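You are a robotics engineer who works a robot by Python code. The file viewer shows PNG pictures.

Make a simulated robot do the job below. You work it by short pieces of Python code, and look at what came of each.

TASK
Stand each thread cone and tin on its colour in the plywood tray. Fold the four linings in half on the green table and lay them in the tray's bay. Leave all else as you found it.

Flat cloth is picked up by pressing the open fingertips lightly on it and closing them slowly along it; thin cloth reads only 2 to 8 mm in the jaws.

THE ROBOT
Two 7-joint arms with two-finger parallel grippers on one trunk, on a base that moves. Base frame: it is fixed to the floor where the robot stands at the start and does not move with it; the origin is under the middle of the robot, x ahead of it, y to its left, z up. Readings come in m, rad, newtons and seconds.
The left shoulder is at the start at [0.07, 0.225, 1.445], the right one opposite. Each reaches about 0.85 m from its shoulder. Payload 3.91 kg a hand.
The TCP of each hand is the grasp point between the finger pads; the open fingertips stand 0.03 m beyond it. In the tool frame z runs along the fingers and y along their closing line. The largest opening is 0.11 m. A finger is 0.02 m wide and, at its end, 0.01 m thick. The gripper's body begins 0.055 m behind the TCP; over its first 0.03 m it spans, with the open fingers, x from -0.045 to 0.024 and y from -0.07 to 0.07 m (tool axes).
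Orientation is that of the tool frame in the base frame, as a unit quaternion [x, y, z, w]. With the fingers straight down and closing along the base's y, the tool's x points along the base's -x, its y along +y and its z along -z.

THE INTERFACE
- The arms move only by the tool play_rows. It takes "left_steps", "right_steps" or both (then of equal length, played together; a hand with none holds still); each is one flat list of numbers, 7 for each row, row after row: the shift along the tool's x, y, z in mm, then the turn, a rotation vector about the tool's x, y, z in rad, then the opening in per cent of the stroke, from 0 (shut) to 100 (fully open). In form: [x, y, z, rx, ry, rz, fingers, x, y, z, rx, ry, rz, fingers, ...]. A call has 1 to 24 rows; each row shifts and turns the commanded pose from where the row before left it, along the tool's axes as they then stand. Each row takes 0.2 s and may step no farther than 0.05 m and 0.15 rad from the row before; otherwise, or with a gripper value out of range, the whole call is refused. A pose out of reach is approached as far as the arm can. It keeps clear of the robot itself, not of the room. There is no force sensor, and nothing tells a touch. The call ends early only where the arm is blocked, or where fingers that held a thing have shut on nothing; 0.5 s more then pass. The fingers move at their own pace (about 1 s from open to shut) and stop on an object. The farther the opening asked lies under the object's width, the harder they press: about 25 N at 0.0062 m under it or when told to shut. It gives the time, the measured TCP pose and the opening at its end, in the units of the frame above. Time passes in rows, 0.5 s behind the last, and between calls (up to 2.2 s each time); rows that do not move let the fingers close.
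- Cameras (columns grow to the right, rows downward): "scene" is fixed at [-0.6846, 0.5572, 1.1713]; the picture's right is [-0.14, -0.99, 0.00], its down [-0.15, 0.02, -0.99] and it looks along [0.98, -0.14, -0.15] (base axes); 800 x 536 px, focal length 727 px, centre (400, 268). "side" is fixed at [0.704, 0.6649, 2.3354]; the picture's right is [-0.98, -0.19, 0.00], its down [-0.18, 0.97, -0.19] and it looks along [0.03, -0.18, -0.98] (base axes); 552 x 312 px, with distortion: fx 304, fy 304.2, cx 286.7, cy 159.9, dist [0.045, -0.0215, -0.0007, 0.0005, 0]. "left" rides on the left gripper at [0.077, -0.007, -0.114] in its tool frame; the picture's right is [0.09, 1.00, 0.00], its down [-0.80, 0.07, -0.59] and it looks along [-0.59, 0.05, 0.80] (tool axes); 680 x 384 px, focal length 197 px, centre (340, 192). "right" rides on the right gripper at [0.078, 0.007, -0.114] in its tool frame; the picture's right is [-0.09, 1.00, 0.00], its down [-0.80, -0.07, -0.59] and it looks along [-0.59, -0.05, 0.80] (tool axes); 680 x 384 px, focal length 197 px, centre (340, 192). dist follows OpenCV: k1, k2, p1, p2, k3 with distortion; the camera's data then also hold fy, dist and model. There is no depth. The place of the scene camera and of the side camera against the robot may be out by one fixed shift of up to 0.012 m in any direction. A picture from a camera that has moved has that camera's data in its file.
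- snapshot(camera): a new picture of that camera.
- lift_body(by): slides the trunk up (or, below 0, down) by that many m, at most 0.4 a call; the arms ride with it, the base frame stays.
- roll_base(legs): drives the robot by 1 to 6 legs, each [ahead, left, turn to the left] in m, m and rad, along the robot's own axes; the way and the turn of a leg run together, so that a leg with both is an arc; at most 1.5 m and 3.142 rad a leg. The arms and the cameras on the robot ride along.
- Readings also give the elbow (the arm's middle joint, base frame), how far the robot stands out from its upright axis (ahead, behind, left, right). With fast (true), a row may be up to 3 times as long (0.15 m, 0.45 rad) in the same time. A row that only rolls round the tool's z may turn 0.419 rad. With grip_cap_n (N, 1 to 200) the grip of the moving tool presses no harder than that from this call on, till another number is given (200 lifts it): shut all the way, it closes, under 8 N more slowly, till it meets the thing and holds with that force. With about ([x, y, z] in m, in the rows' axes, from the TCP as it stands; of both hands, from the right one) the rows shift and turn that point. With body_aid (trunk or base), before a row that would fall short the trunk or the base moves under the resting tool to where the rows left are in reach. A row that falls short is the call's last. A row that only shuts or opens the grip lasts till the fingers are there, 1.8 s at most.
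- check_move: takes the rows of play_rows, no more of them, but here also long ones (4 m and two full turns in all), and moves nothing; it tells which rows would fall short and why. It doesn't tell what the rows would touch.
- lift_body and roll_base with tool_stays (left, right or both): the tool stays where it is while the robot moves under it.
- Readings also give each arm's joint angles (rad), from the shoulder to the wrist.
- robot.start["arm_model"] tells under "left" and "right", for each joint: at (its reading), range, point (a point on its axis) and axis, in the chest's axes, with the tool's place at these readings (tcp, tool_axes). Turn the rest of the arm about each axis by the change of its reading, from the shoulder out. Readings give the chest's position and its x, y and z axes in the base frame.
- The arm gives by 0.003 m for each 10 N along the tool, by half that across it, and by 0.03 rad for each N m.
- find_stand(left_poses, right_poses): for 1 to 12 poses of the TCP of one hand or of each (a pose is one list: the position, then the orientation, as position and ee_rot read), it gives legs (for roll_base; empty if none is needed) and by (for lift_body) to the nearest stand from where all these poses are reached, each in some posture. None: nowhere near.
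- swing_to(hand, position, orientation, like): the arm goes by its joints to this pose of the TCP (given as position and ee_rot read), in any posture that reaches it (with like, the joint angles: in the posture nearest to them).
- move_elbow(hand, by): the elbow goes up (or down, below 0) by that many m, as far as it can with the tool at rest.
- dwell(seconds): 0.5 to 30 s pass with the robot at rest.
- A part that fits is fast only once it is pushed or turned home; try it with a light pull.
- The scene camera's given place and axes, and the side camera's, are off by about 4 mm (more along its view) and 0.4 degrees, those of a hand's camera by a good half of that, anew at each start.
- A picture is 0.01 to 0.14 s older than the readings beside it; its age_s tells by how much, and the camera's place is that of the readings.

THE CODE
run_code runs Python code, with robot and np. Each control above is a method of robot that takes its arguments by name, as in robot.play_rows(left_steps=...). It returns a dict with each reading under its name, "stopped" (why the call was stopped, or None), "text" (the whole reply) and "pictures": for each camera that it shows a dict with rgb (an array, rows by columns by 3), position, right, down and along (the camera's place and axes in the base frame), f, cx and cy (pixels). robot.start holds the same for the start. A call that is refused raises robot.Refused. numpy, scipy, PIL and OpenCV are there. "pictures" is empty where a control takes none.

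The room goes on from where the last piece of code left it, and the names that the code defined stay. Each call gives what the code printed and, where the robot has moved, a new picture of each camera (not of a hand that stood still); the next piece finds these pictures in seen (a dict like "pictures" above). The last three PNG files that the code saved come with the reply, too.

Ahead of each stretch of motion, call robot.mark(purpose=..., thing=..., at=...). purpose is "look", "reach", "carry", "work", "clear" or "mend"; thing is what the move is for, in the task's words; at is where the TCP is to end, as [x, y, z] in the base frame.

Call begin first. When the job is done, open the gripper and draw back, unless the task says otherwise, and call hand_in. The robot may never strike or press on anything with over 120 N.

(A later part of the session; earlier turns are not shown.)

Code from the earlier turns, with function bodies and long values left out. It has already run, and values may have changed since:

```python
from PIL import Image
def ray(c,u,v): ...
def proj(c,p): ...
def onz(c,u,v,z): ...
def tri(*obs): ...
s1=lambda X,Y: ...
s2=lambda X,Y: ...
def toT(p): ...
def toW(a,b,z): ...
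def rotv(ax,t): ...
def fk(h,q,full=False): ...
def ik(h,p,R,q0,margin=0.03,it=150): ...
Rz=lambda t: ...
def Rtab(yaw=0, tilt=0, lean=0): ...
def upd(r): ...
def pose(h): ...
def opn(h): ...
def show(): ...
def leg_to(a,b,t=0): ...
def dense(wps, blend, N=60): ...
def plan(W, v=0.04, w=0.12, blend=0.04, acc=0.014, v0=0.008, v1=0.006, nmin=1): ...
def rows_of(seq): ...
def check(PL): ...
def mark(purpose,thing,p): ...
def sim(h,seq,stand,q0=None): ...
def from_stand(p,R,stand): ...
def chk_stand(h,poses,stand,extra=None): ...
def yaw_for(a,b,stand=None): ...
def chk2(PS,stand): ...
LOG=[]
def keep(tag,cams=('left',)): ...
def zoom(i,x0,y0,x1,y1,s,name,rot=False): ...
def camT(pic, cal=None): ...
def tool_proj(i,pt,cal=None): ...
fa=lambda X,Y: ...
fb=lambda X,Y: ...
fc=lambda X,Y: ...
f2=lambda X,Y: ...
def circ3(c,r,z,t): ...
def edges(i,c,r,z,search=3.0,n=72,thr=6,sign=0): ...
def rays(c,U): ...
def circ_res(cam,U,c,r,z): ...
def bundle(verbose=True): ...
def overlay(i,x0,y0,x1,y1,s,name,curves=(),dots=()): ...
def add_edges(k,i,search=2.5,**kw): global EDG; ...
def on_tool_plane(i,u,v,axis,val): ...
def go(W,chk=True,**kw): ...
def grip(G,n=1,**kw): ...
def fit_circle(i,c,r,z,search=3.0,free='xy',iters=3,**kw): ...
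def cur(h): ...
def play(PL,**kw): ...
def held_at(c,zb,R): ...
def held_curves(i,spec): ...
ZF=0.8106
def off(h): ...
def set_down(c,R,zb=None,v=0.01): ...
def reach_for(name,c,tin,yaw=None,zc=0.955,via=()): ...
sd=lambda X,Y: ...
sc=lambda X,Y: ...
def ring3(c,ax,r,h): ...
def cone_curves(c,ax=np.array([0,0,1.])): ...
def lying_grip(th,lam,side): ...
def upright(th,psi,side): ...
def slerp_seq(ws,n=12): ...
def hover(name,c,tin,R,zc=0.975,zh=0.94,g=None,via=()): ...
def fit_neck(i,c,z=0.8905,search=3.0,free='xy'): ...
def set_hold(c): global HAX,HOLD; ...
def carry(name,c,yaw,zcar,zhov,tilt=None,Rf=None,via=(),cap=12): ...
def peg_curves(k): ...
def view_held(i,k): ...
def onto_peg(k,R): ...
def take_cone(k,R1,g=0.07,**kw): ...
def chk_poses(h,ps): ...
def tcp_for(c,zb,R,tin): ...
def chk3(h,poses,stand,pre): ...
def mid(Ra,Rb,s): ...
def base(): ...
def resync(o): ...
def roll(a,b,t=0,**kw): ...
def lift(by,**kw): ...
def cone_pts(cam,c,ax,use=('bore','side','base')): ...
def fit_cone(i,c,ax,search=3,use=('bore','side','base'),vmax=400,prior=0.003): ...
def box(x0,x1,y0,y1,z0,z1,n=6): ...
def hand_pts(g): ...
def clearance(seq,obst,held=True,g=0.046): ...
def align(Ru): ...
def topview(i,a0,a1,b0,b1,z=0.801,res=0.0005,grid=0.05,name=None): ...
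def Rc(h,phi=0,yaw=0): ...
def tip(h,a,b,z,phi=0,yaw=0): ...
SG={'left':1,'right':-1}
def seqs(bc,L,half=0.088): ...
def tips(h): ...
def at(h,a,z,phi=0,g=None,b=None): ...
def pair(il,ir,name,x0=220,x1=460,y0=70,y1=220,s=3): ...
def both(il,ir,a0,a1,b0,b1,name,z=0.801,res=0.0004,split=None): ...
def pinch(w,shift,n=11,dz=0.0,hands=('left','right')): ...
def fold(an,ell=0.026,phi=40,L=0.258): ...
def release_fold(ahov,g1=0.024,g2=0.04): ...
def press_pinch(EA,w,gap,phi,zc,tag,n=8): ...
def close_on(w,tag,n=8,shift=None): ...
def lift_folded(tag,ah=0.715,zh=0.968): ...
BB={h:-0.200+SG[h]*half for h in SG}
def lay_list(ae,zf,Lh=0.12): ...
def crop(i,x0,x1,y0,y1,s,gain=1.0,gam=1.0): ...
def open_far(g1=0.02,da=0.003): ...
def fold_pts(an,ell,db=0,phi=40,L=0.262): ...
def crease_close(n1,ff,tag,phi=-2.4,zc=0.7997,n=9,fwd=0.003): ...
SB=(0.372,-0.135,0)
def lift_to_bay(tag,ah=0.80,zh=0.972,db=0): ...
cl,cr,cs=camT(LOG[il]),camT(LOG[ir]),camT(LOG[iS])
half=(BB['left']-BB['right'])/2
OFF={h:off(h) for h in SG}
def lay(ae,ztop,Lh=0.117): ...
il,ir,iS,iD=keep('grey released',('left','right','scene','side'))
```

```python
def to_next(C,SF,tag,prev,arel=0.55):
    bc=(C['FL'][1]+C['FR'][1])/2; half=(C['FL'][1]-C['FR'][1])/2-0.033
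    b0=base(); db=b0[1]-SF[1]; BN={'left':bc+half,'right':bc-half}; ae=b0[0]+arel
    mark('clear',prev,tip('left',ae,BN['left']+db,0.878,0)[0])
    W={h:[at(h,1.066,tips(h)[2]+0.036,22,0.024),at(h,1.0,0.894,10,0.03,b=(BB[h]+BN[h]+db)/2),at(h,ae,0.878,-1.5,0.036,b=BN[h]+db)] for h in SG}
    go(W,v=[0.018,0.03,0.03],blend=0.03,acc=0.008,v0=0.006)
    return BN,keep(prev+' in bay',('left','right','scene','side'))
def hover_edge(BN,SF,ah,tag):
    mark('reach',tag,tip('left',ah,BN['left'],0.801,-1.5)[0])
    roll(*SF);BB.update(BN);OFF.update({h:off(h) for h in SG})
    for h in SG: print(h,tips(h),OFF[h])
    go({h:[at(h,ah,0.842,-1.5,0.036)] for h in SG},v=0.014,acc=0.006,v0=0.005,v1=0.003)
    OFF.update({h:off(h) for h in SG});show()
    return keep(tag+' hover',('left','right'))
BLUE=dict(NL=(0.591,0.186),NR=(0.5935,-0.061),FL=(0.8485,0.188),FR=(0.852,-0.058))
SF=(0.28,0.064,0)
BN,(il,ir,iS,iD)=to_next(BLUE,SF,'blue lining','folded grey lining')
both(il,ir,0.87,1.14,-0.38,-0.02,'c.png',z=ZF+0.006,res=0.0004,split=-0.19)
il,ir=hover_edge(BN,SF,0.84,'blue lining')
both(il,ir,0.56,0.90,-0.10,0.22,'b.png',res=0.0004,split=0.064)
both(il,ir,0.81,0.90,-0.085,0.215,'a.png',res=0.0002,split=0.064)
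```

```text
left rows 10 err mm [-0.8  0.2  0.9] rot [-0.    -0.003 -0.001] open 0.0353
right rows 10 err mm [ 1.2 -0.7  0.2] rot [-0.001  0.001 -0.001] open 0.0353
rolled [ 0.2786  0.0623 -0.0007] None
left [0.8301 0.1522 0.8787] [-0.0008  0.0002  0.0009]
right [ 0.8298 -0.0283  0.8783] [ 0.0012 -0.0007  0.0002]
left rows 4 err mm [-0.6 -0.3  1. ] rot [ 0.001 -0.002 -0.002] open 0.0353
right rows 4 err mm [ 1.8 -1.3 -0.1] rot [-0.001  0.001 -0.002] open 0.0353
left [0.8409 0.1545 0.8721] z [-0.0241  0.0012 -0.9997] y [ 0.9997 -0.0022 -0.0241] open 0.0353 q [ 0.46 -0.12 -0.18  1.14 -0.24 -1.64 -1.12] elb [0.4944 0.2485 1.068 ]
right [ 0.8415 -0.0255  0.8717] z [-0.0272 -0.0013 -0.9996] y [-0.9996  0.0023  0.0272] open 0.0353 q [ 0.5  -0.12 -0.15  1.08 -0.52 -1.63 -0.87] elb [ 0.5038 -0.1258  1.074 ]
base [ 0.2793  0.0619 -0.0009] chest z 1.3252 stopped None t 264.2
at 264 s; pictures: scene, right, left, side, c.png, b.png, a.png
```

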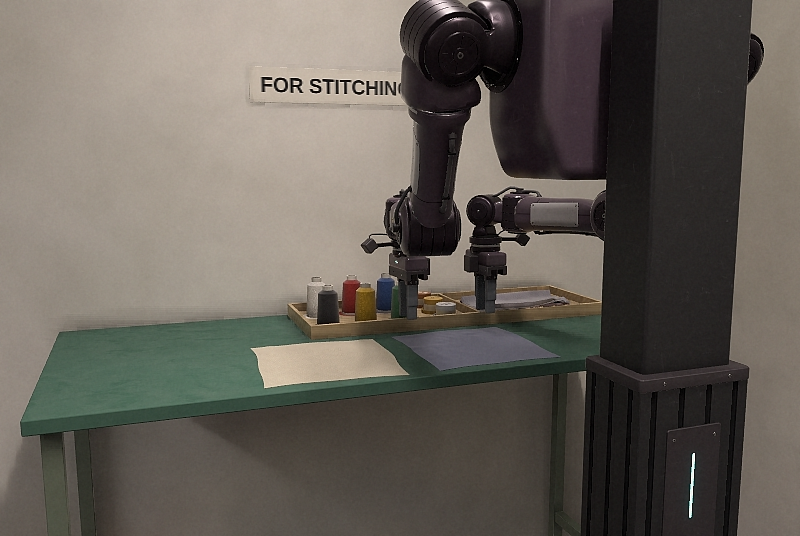

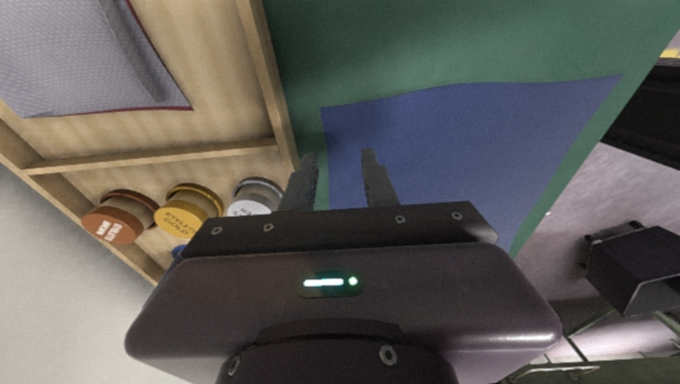

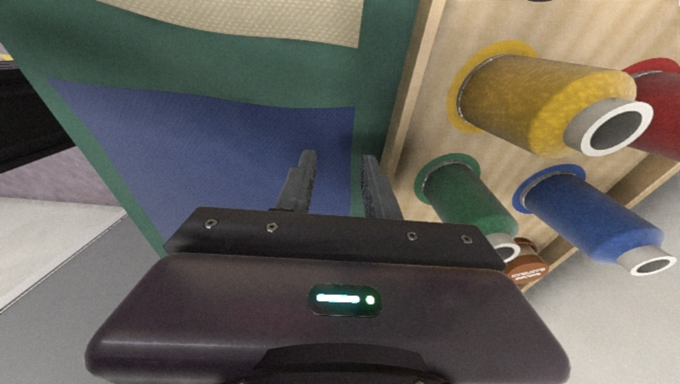

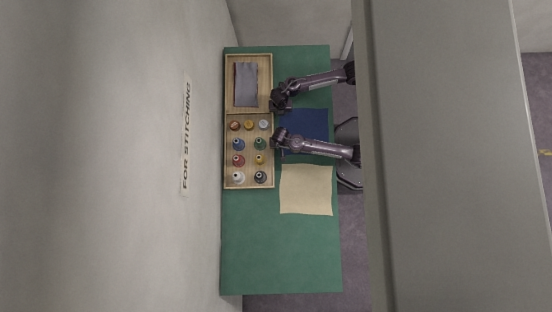

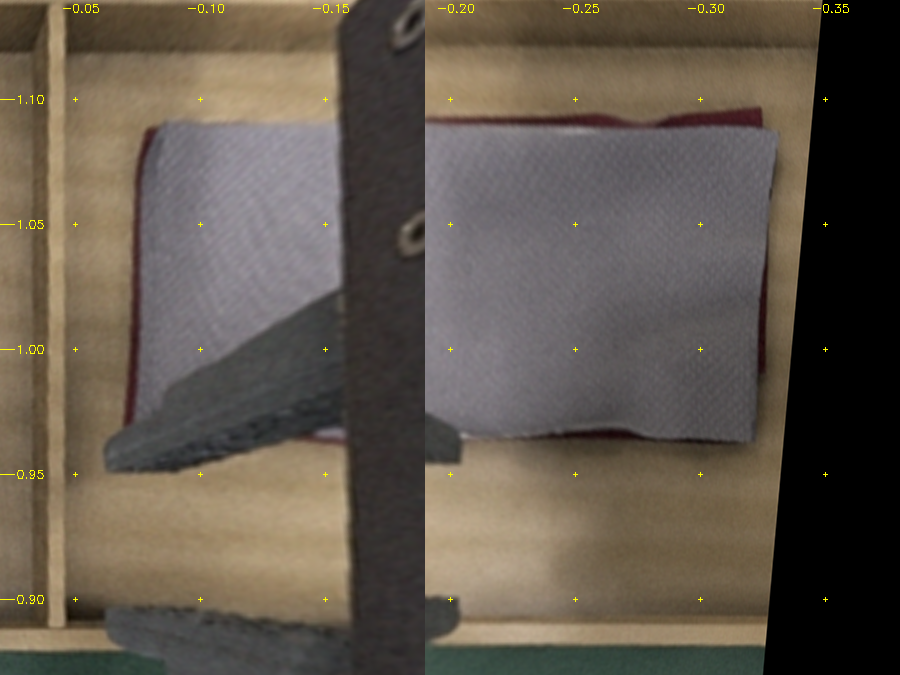

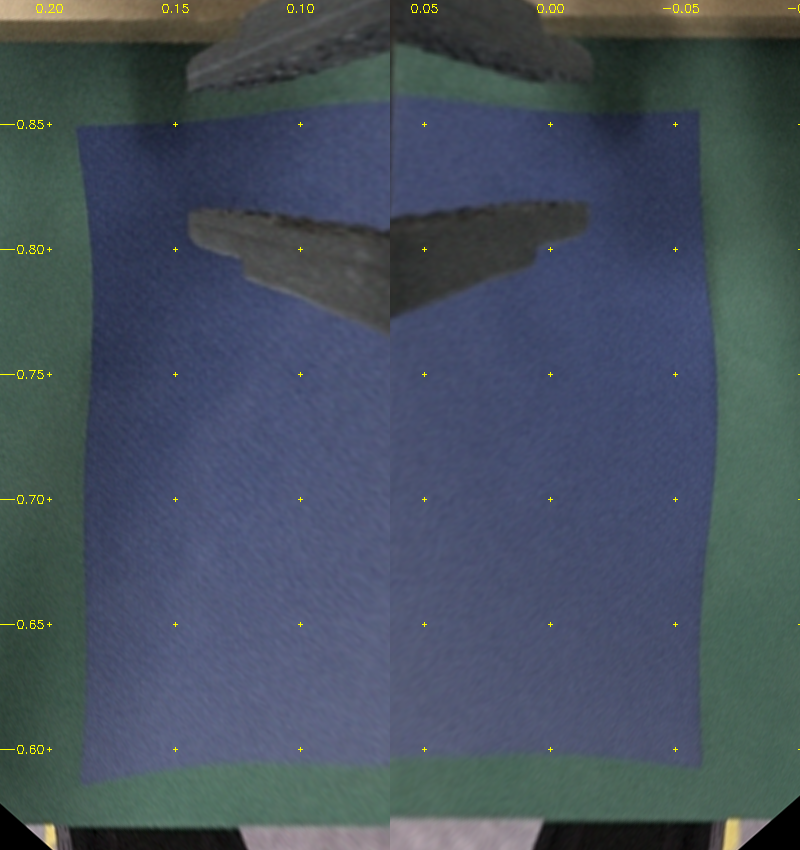

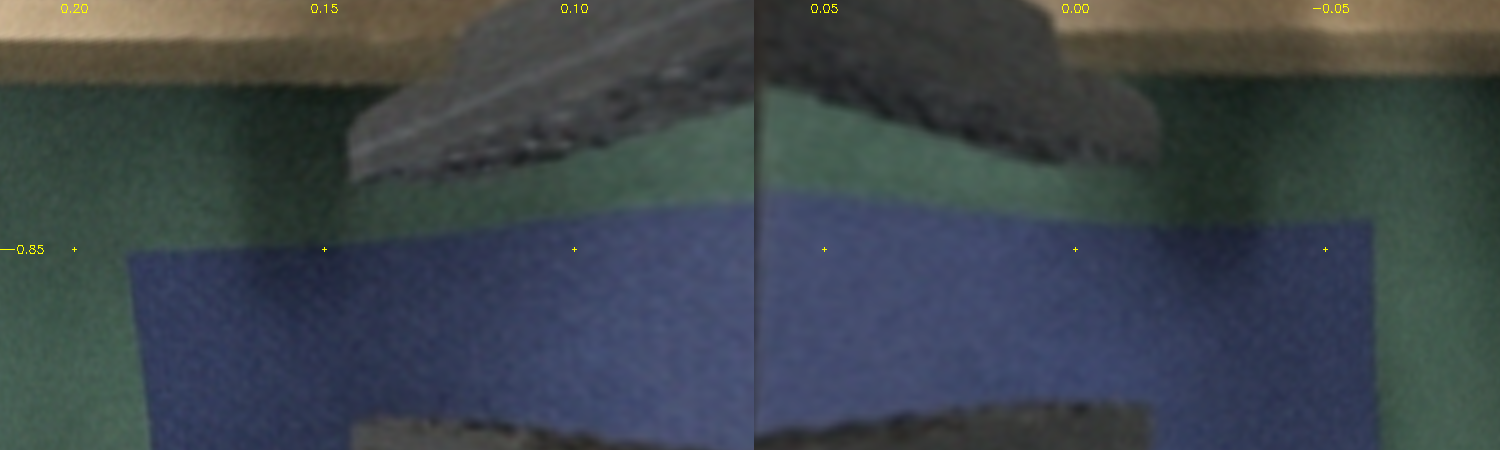

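```python
BB.update(left=0.156,right=-0.0265)
EA={'left':0.8505,'right':0.8545}
press_pinch(EA,0.032,0.007,-1.1,0.7993,'blue lining')
for h in SG: print(h,np.degrees(np.arcsin(pose(h)[1][0,2])))
```

```text
left rows 5 err mm [-0.1  0.1  2.5] rot [ 0.001  0.005 -0.002] open 0.0321
right rows 5 err mm [ 1.8 -1.2  1.5] rot [ 0.002 -0.002 -0.002] open 0.0325
left pressed [0.8419 0.1565 0.8008] [0.5 0.4 1.5] 0.0321
right pressed [ 0.8456 -0.0264  0.8009] [0.  0.1 1.6] 0.0325
left -1.3786193870092955
right -0.9670498735908198
at 266 s; pictures: scene, right, left, side, b.png
```

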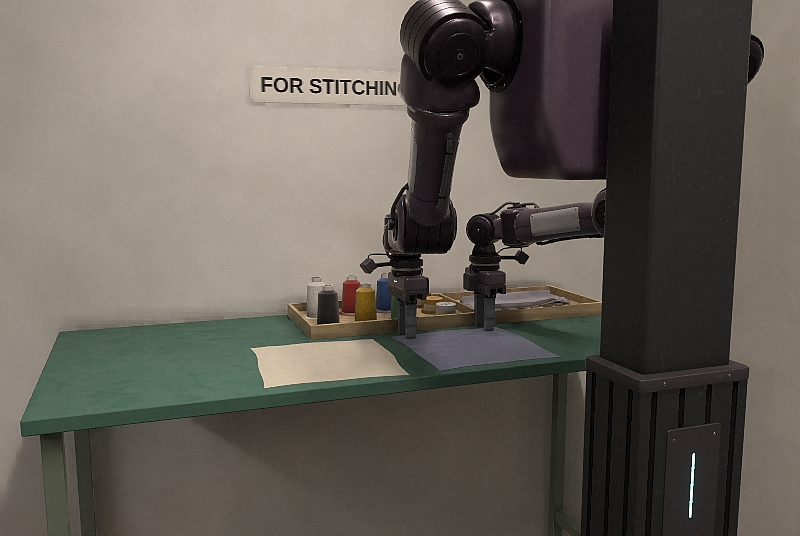

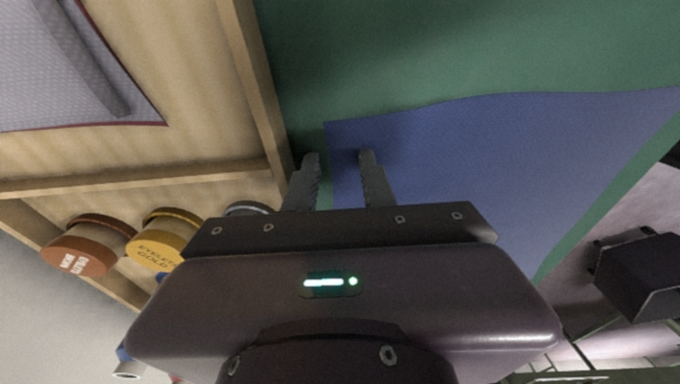

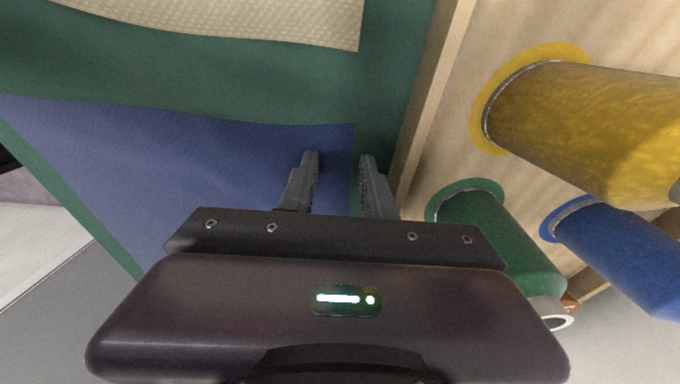

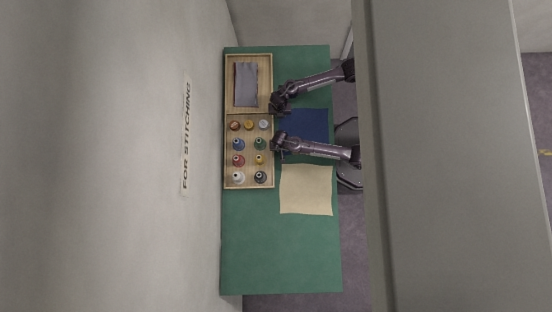

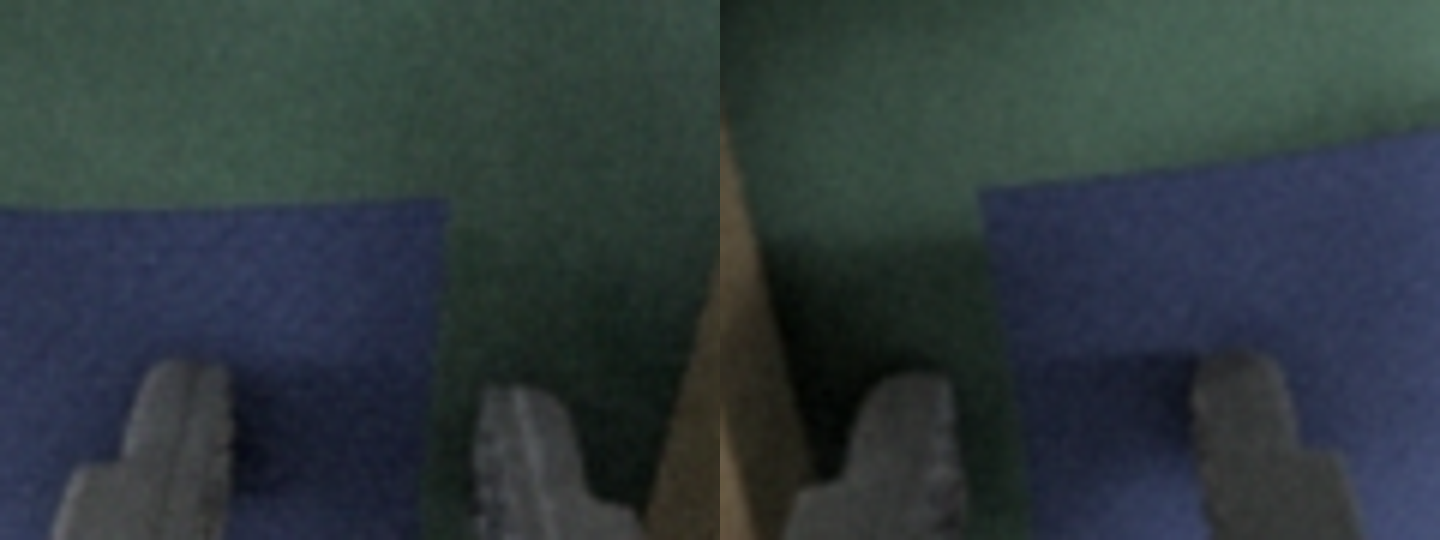

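```python
mark('work','blue lining',tip('left',0.829,BB['left'],0.801,-1.1)[0])
il,ir=close_on(0.032,'blue lining')
Image.fromarray(np.hstack([crop(i,280,400,90,190,6,1.8,0.8) for i in (il,ir)])).save('a.png')
both(il,ir,0.56,0.90,-0.10,0.22,'b.png',res=0.0004,split=0.064)
```

```text
left rows 10 err mm [ 1.2 -0.4  3. ] rot [-0.003 -0.003 -0.007] open 0.0023
right rows 10 err mm [ 3.1 -1.   2.1] rot [ 0.005 -0.01  -0.002] open 0.0067
left pinched [0.8304 0.1558 0.8013] [ 1.8 -0.1  2. ] 0.0023
right pinched [ 0.8341 -0.0261  0.8015] [1.3 0.3 2.2] 0.0067
at 268 s; pictures: scene, right, left, side, a.png, b.png
```

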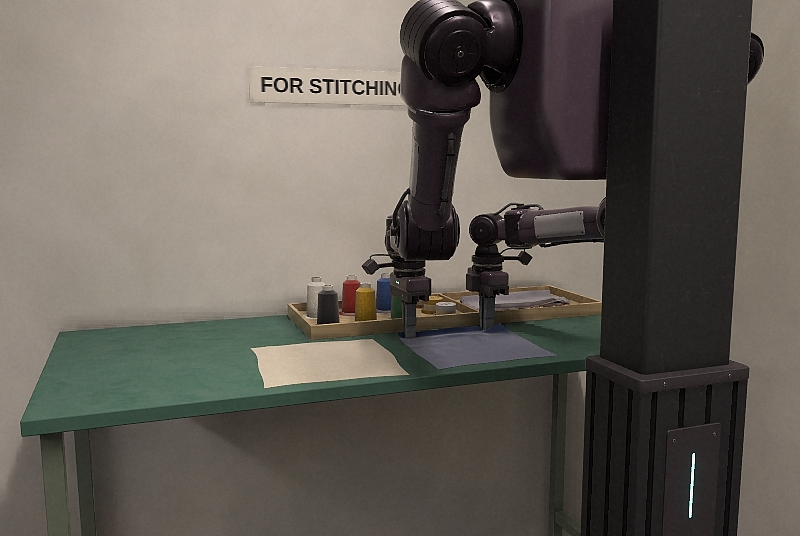

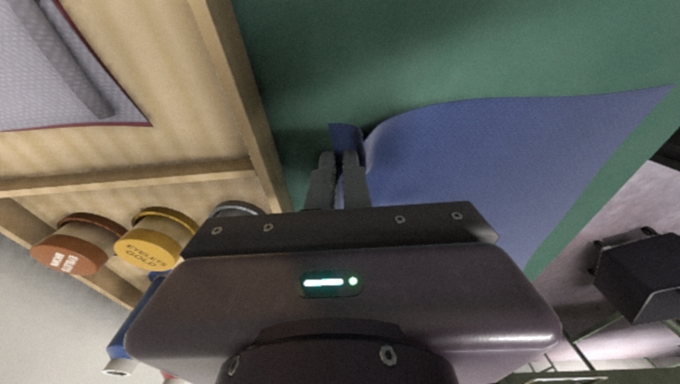

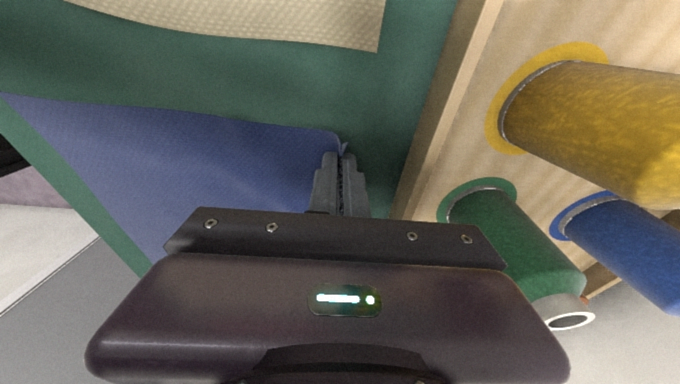

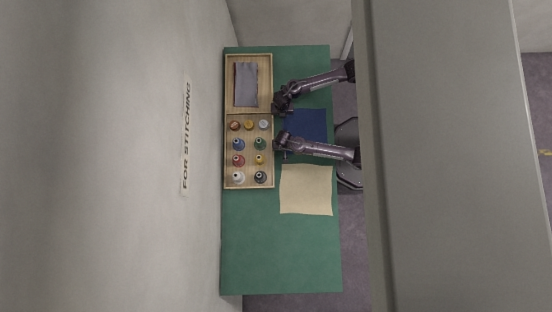

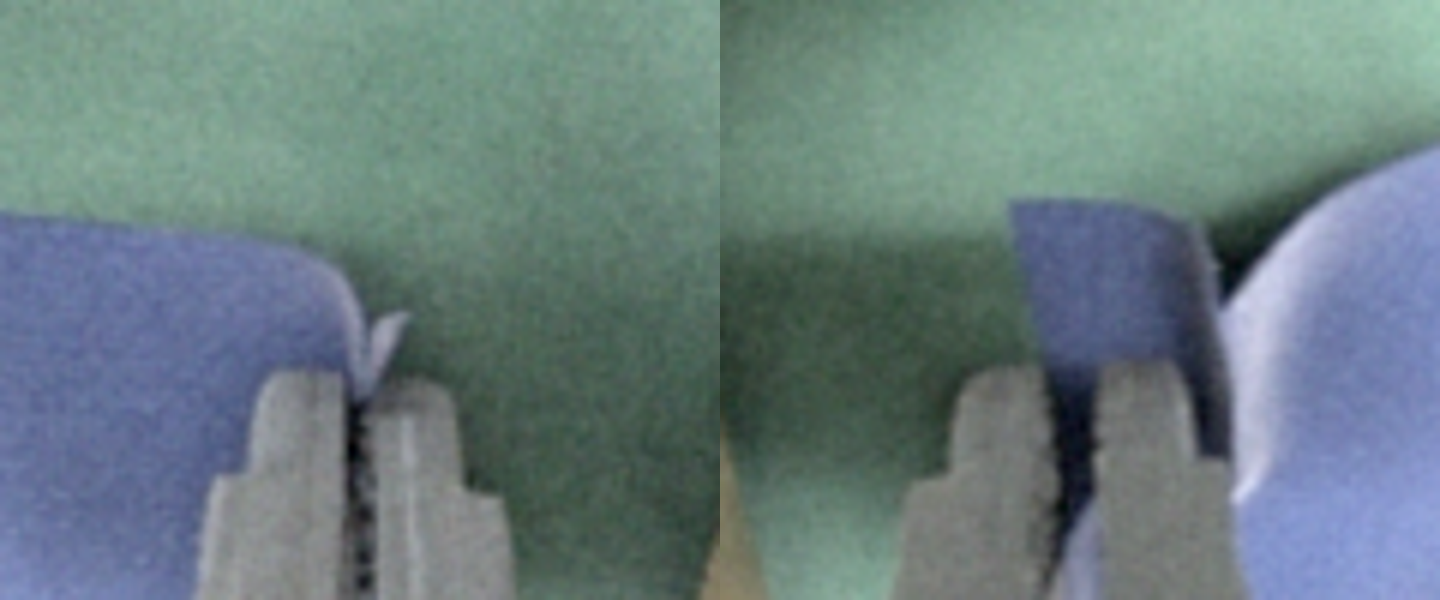

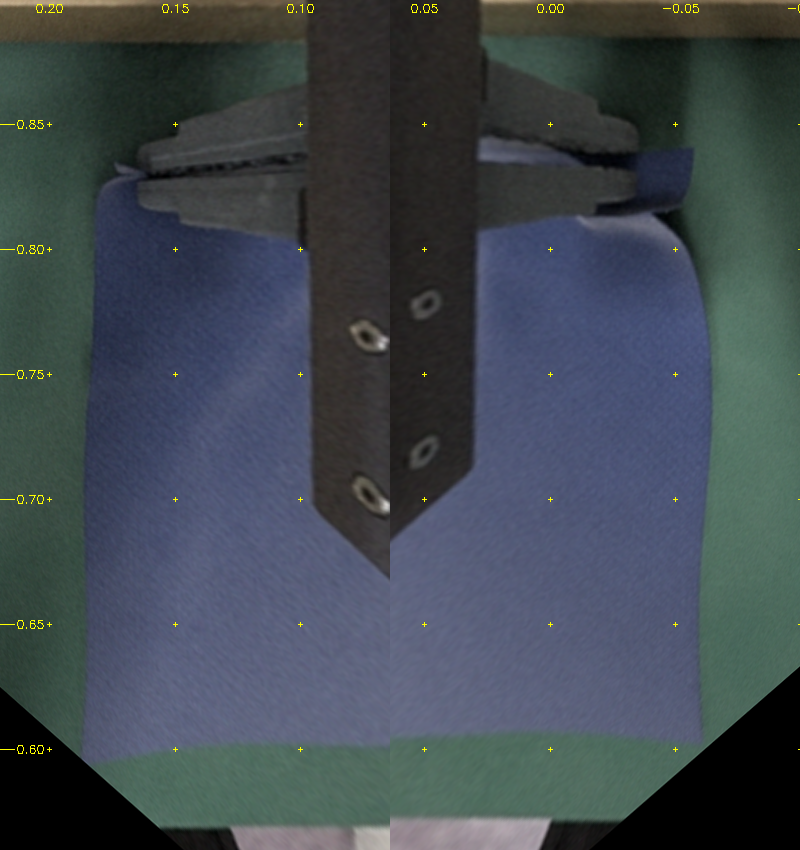

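```python
r=robot.snapshot(camera='right');print(r['text'][:900])
il,ir,iS=keep('blue pinched 2',('left','right','scene'))
Image.fromarray(crop(ir,300,400,110,212,11,2.0,0.8)).save('a.png')
Image.fromarray(crop(iS,385,535,305,355,10,2.0,0.8)).save('b.png')
```

```text
taken
at 268 s; pictures: a.png, b.png
```

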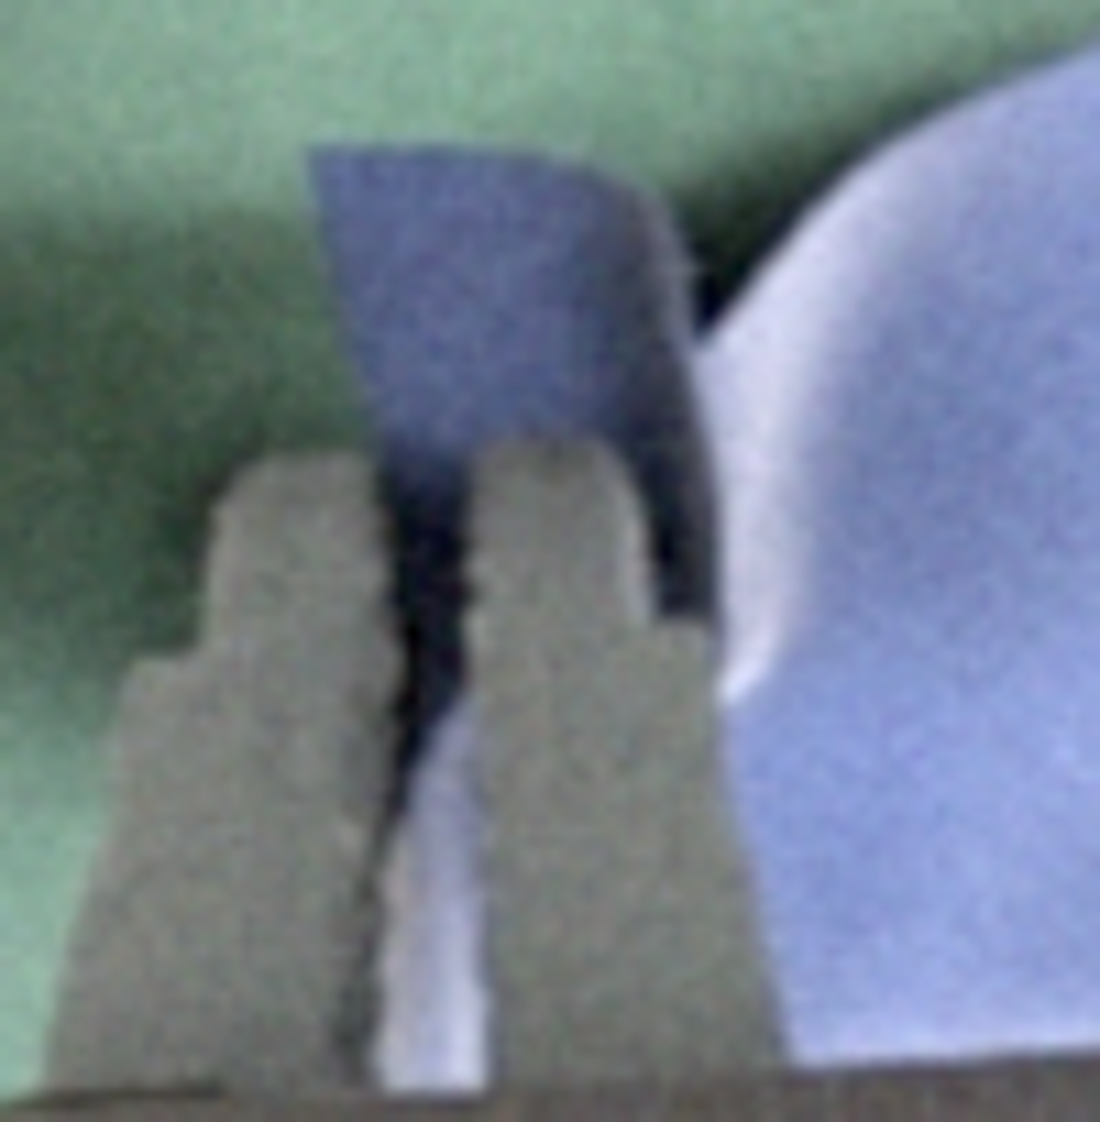

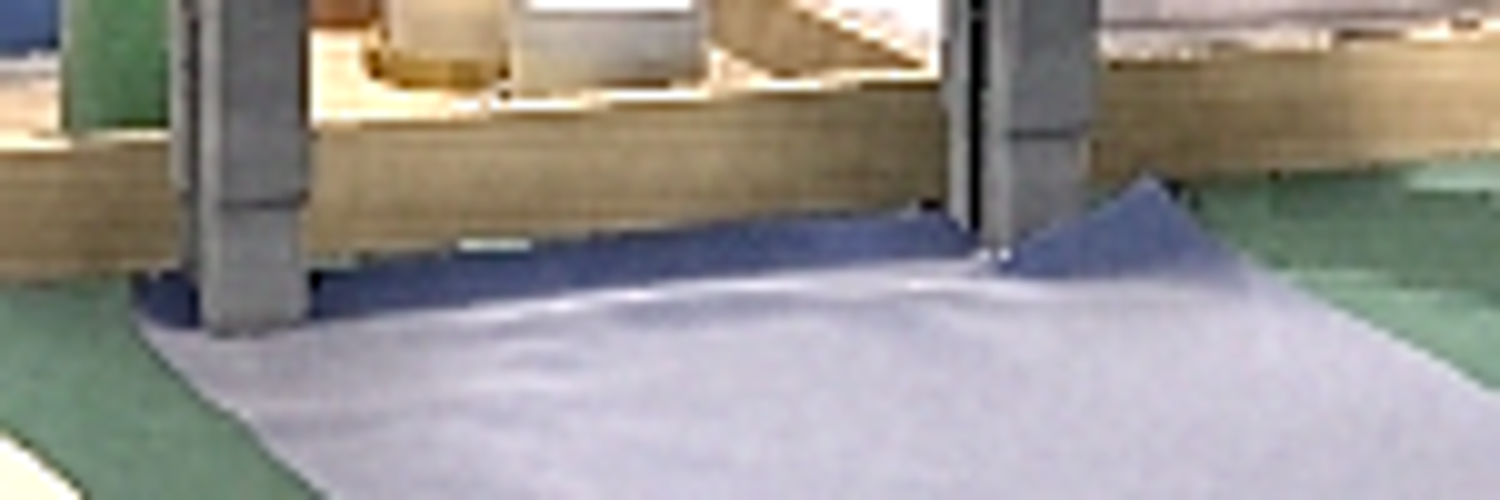

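```python
mark('work','blue lining',tip('left',0.625,BB['left'],0.819,40)[0])
go({h:[at(h,tips(h)[0]-0.004,0.812,-1),at(h,tips(h)[0]-0.028,0.836,3)] for h in SG},v=[0.008,0.012],blend=0.01,acc=0.005,v0=0.003,v1=0.004)
il,ir,iS=keep('blue lifted',('left','right','scene'))
Image.fromarray(np.hstack([crop(i,270,410,80,200,6,1.8,0.8) for i in (il,ir)])).save('a.png')
Image.fromarray(crop(iS,385,565,295,375,8,2.0,0.8)).save('c.png')
both(il,ir,0.56,0.90,-0.10,0.22,'b.png',res=0.0004,split=0.064)
for h in SG: print(h,tips(h),opn(h))
```

```text
left rows 6 err mm [-0.2 -0.1  0.6] rot [ 0.003 -0.002 -0.005] open 0.0023
right rows 6 err mm [ 1.3 -1.   0.2] rot [-0.002  0.004 -0.005] open 0.0015
left [0.8029 0.1563 0.8356] 0.0023
right [ 0.8054 -0.0263  0.8363] 0.0015
at 270 s; pictures: scene, right, left, side, a.png, c.png, b.png
```

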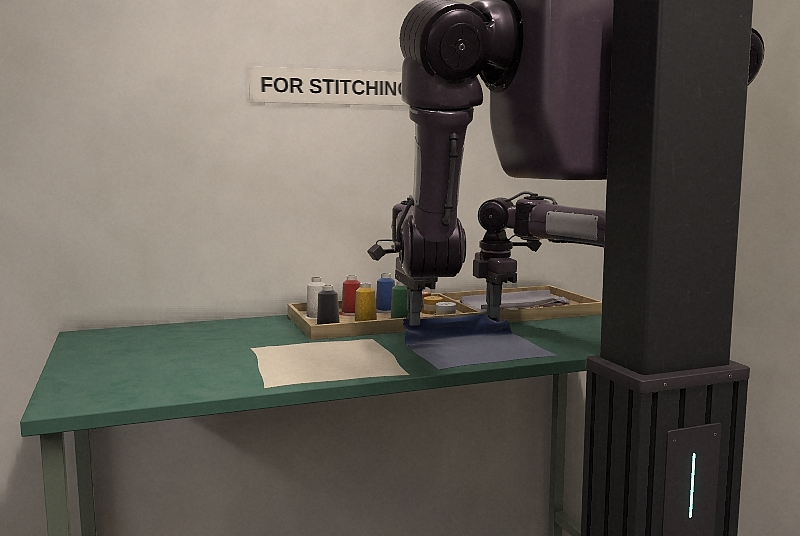

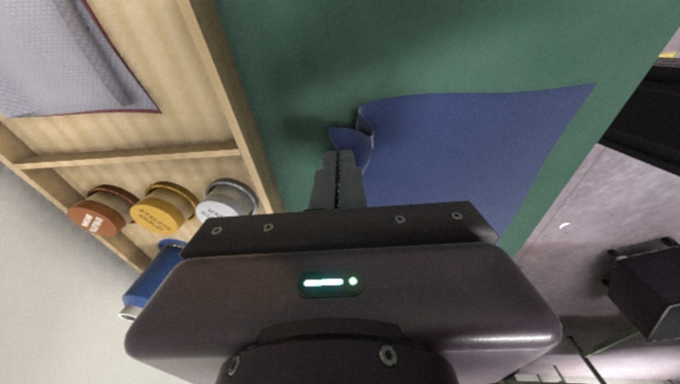

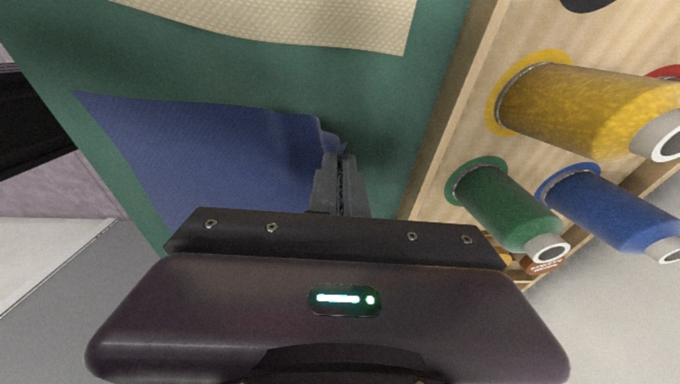

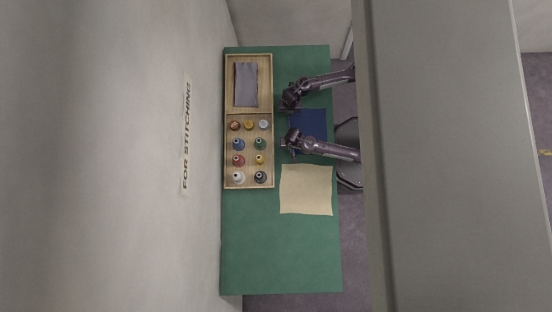

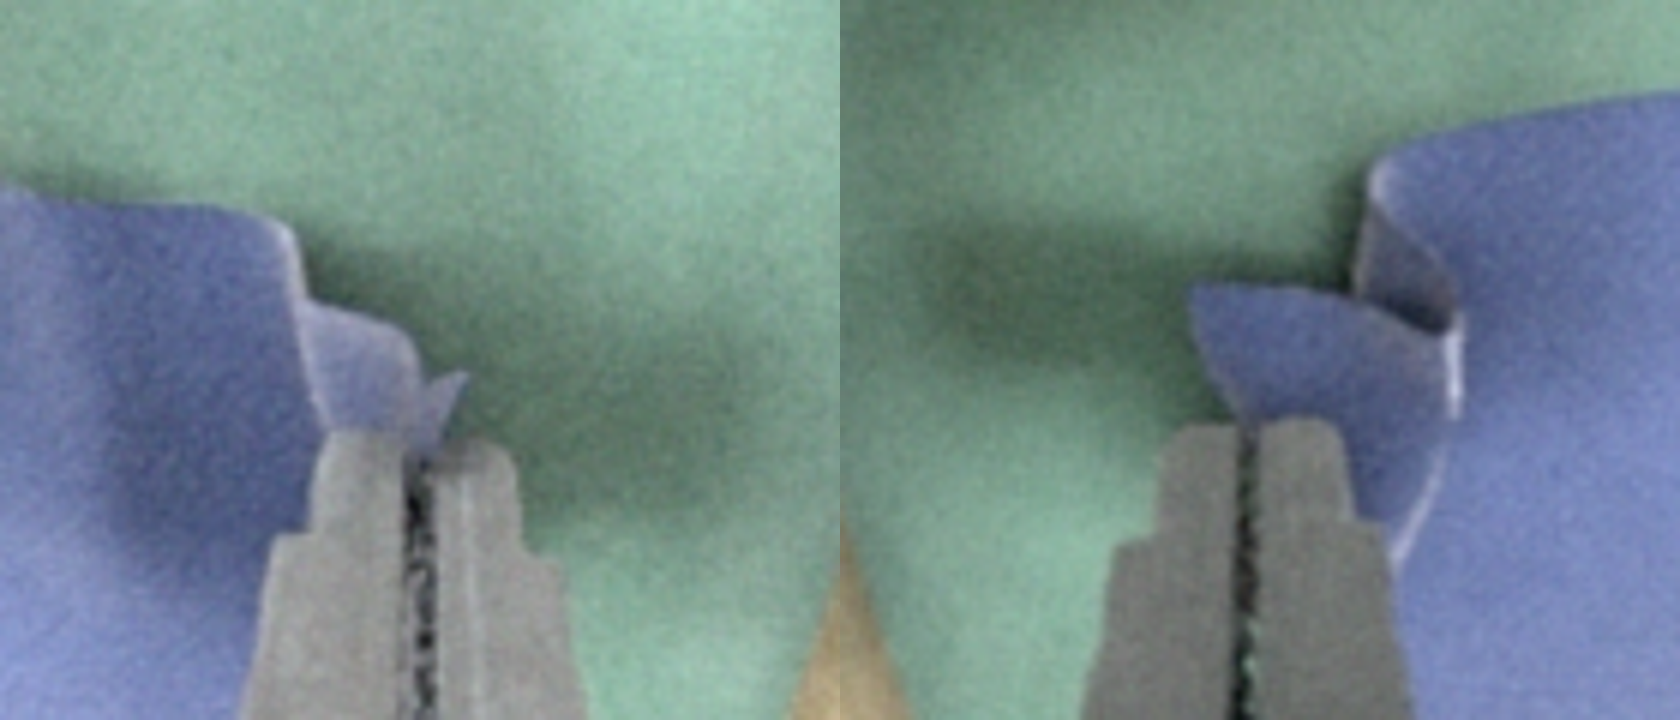

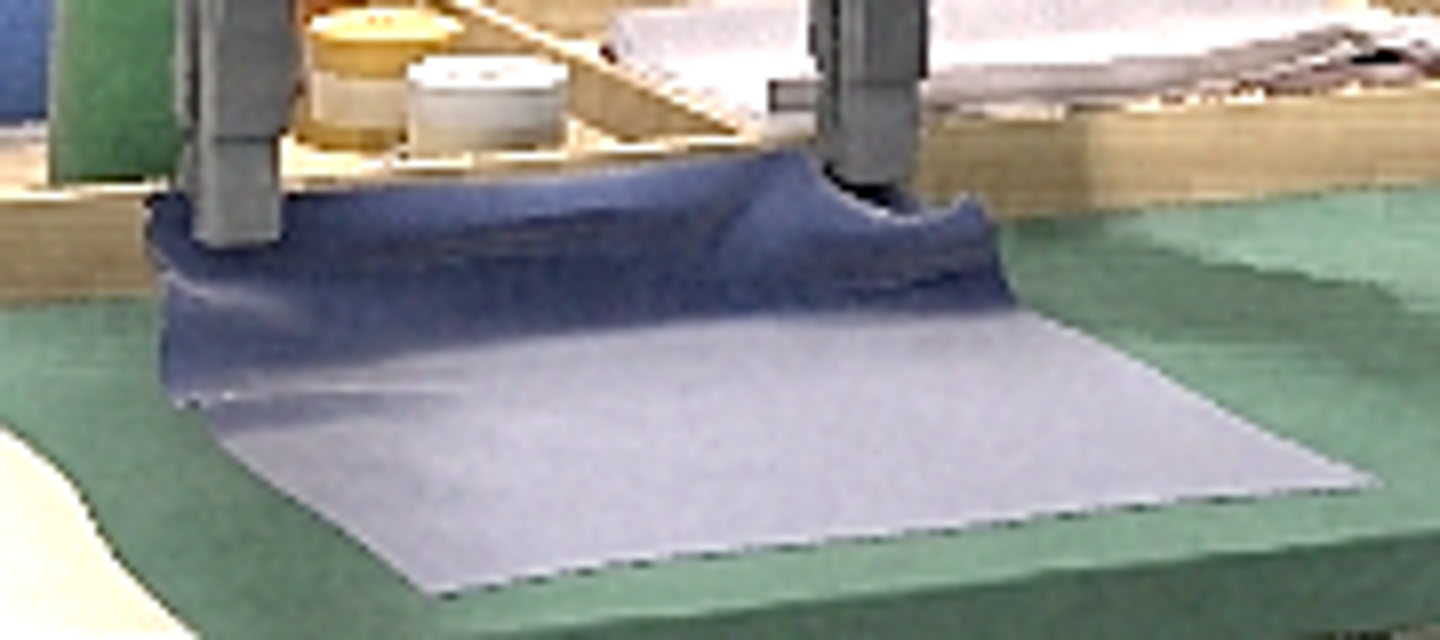

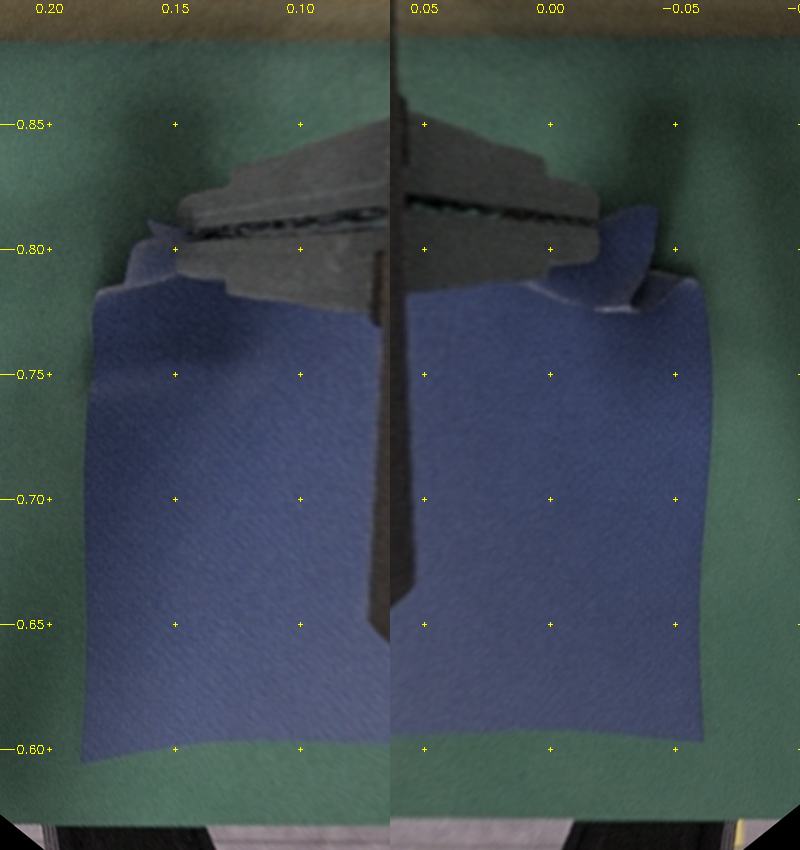

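```python
def fold_pts(an,ell,db=0,L=0.262):
    W={}
    for h in SG:
        ac_=an[h]+L/2;r=L/2-ell[h]+0.006;b=BB[h]
        W[h]=[at(h,ac_+0.46*r,0.801+0.60*r,9,b=b+0.2*db),at(h,ac_,0.801+0.92*r,19,b=b+0.5*db),at(h,ac_-0.58*r,0.801+0.56*r,31,b=b+0.85*db),at(h,an[h]+ell[h]+0.008,0.832,39,b=b+db)]
    return W
AN={'left':0.597,'right':0.604};ELL={'left':0.022,'right':0.016}
go(fold_pts(AN,ELL,-0.001),v=[0.018,0.02,0.02,0.015],blend=0.03,acc=0.006,v0=0.005,v1=0.004)
for h in SG: BB[h]-=0.001
il,ir,iS=keep('blue over',('left','right','scene'))
Image.fromarray(np.hstack([crop(i,250,430,70,210,5,1.8,0.8) for i in (il,ir)])).save('a.png')
Image.fromarray(crop(iS,400,580,305,385,8,2.0,0.8)).save('c.png')
both(il,ir,0.55,0.78,-0.10,0.22,'b.png',res=0.0003,split=0.064)
show()
```

```text
left rows 16 err mm [-0.1  0.3  1.2] rot [ 0.003  0.004 -0.002] open 0.0023
right rows 16 err mm [ 1.9 -1.2  1.2] rot [-0.004 -0.002 -0.001] open 0.0017
left [0.6087 0.1556 0.8555] z [ 0.6265  0.0007 -0.7794] y [ 0.7794 -0.0035  0.6265] open 0.0023 q [ 0.77  0.68 -2.13  2.02  0.93 -1.25 -0.47] elb [0.5063 0.4608 1.143 ]
right [ 0.6092 -0.0275  0.8566] z [ 0.6308 -0.0041 -0.7759] y [-0.7759 -0.0015 -0.6308] open 0.0017 q [ 1.02  0.62 -2.3   2.05  0.52 -1.34  0.07] elb [ 0.5521 -0.3244  1.182 ]
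base [ 0.2768  0.0617 -0.0009] chest z 1.3255 stopped None t 273.7
at 274 s; pictures: scene, right, left, side, a.png, c.png, b.png
```

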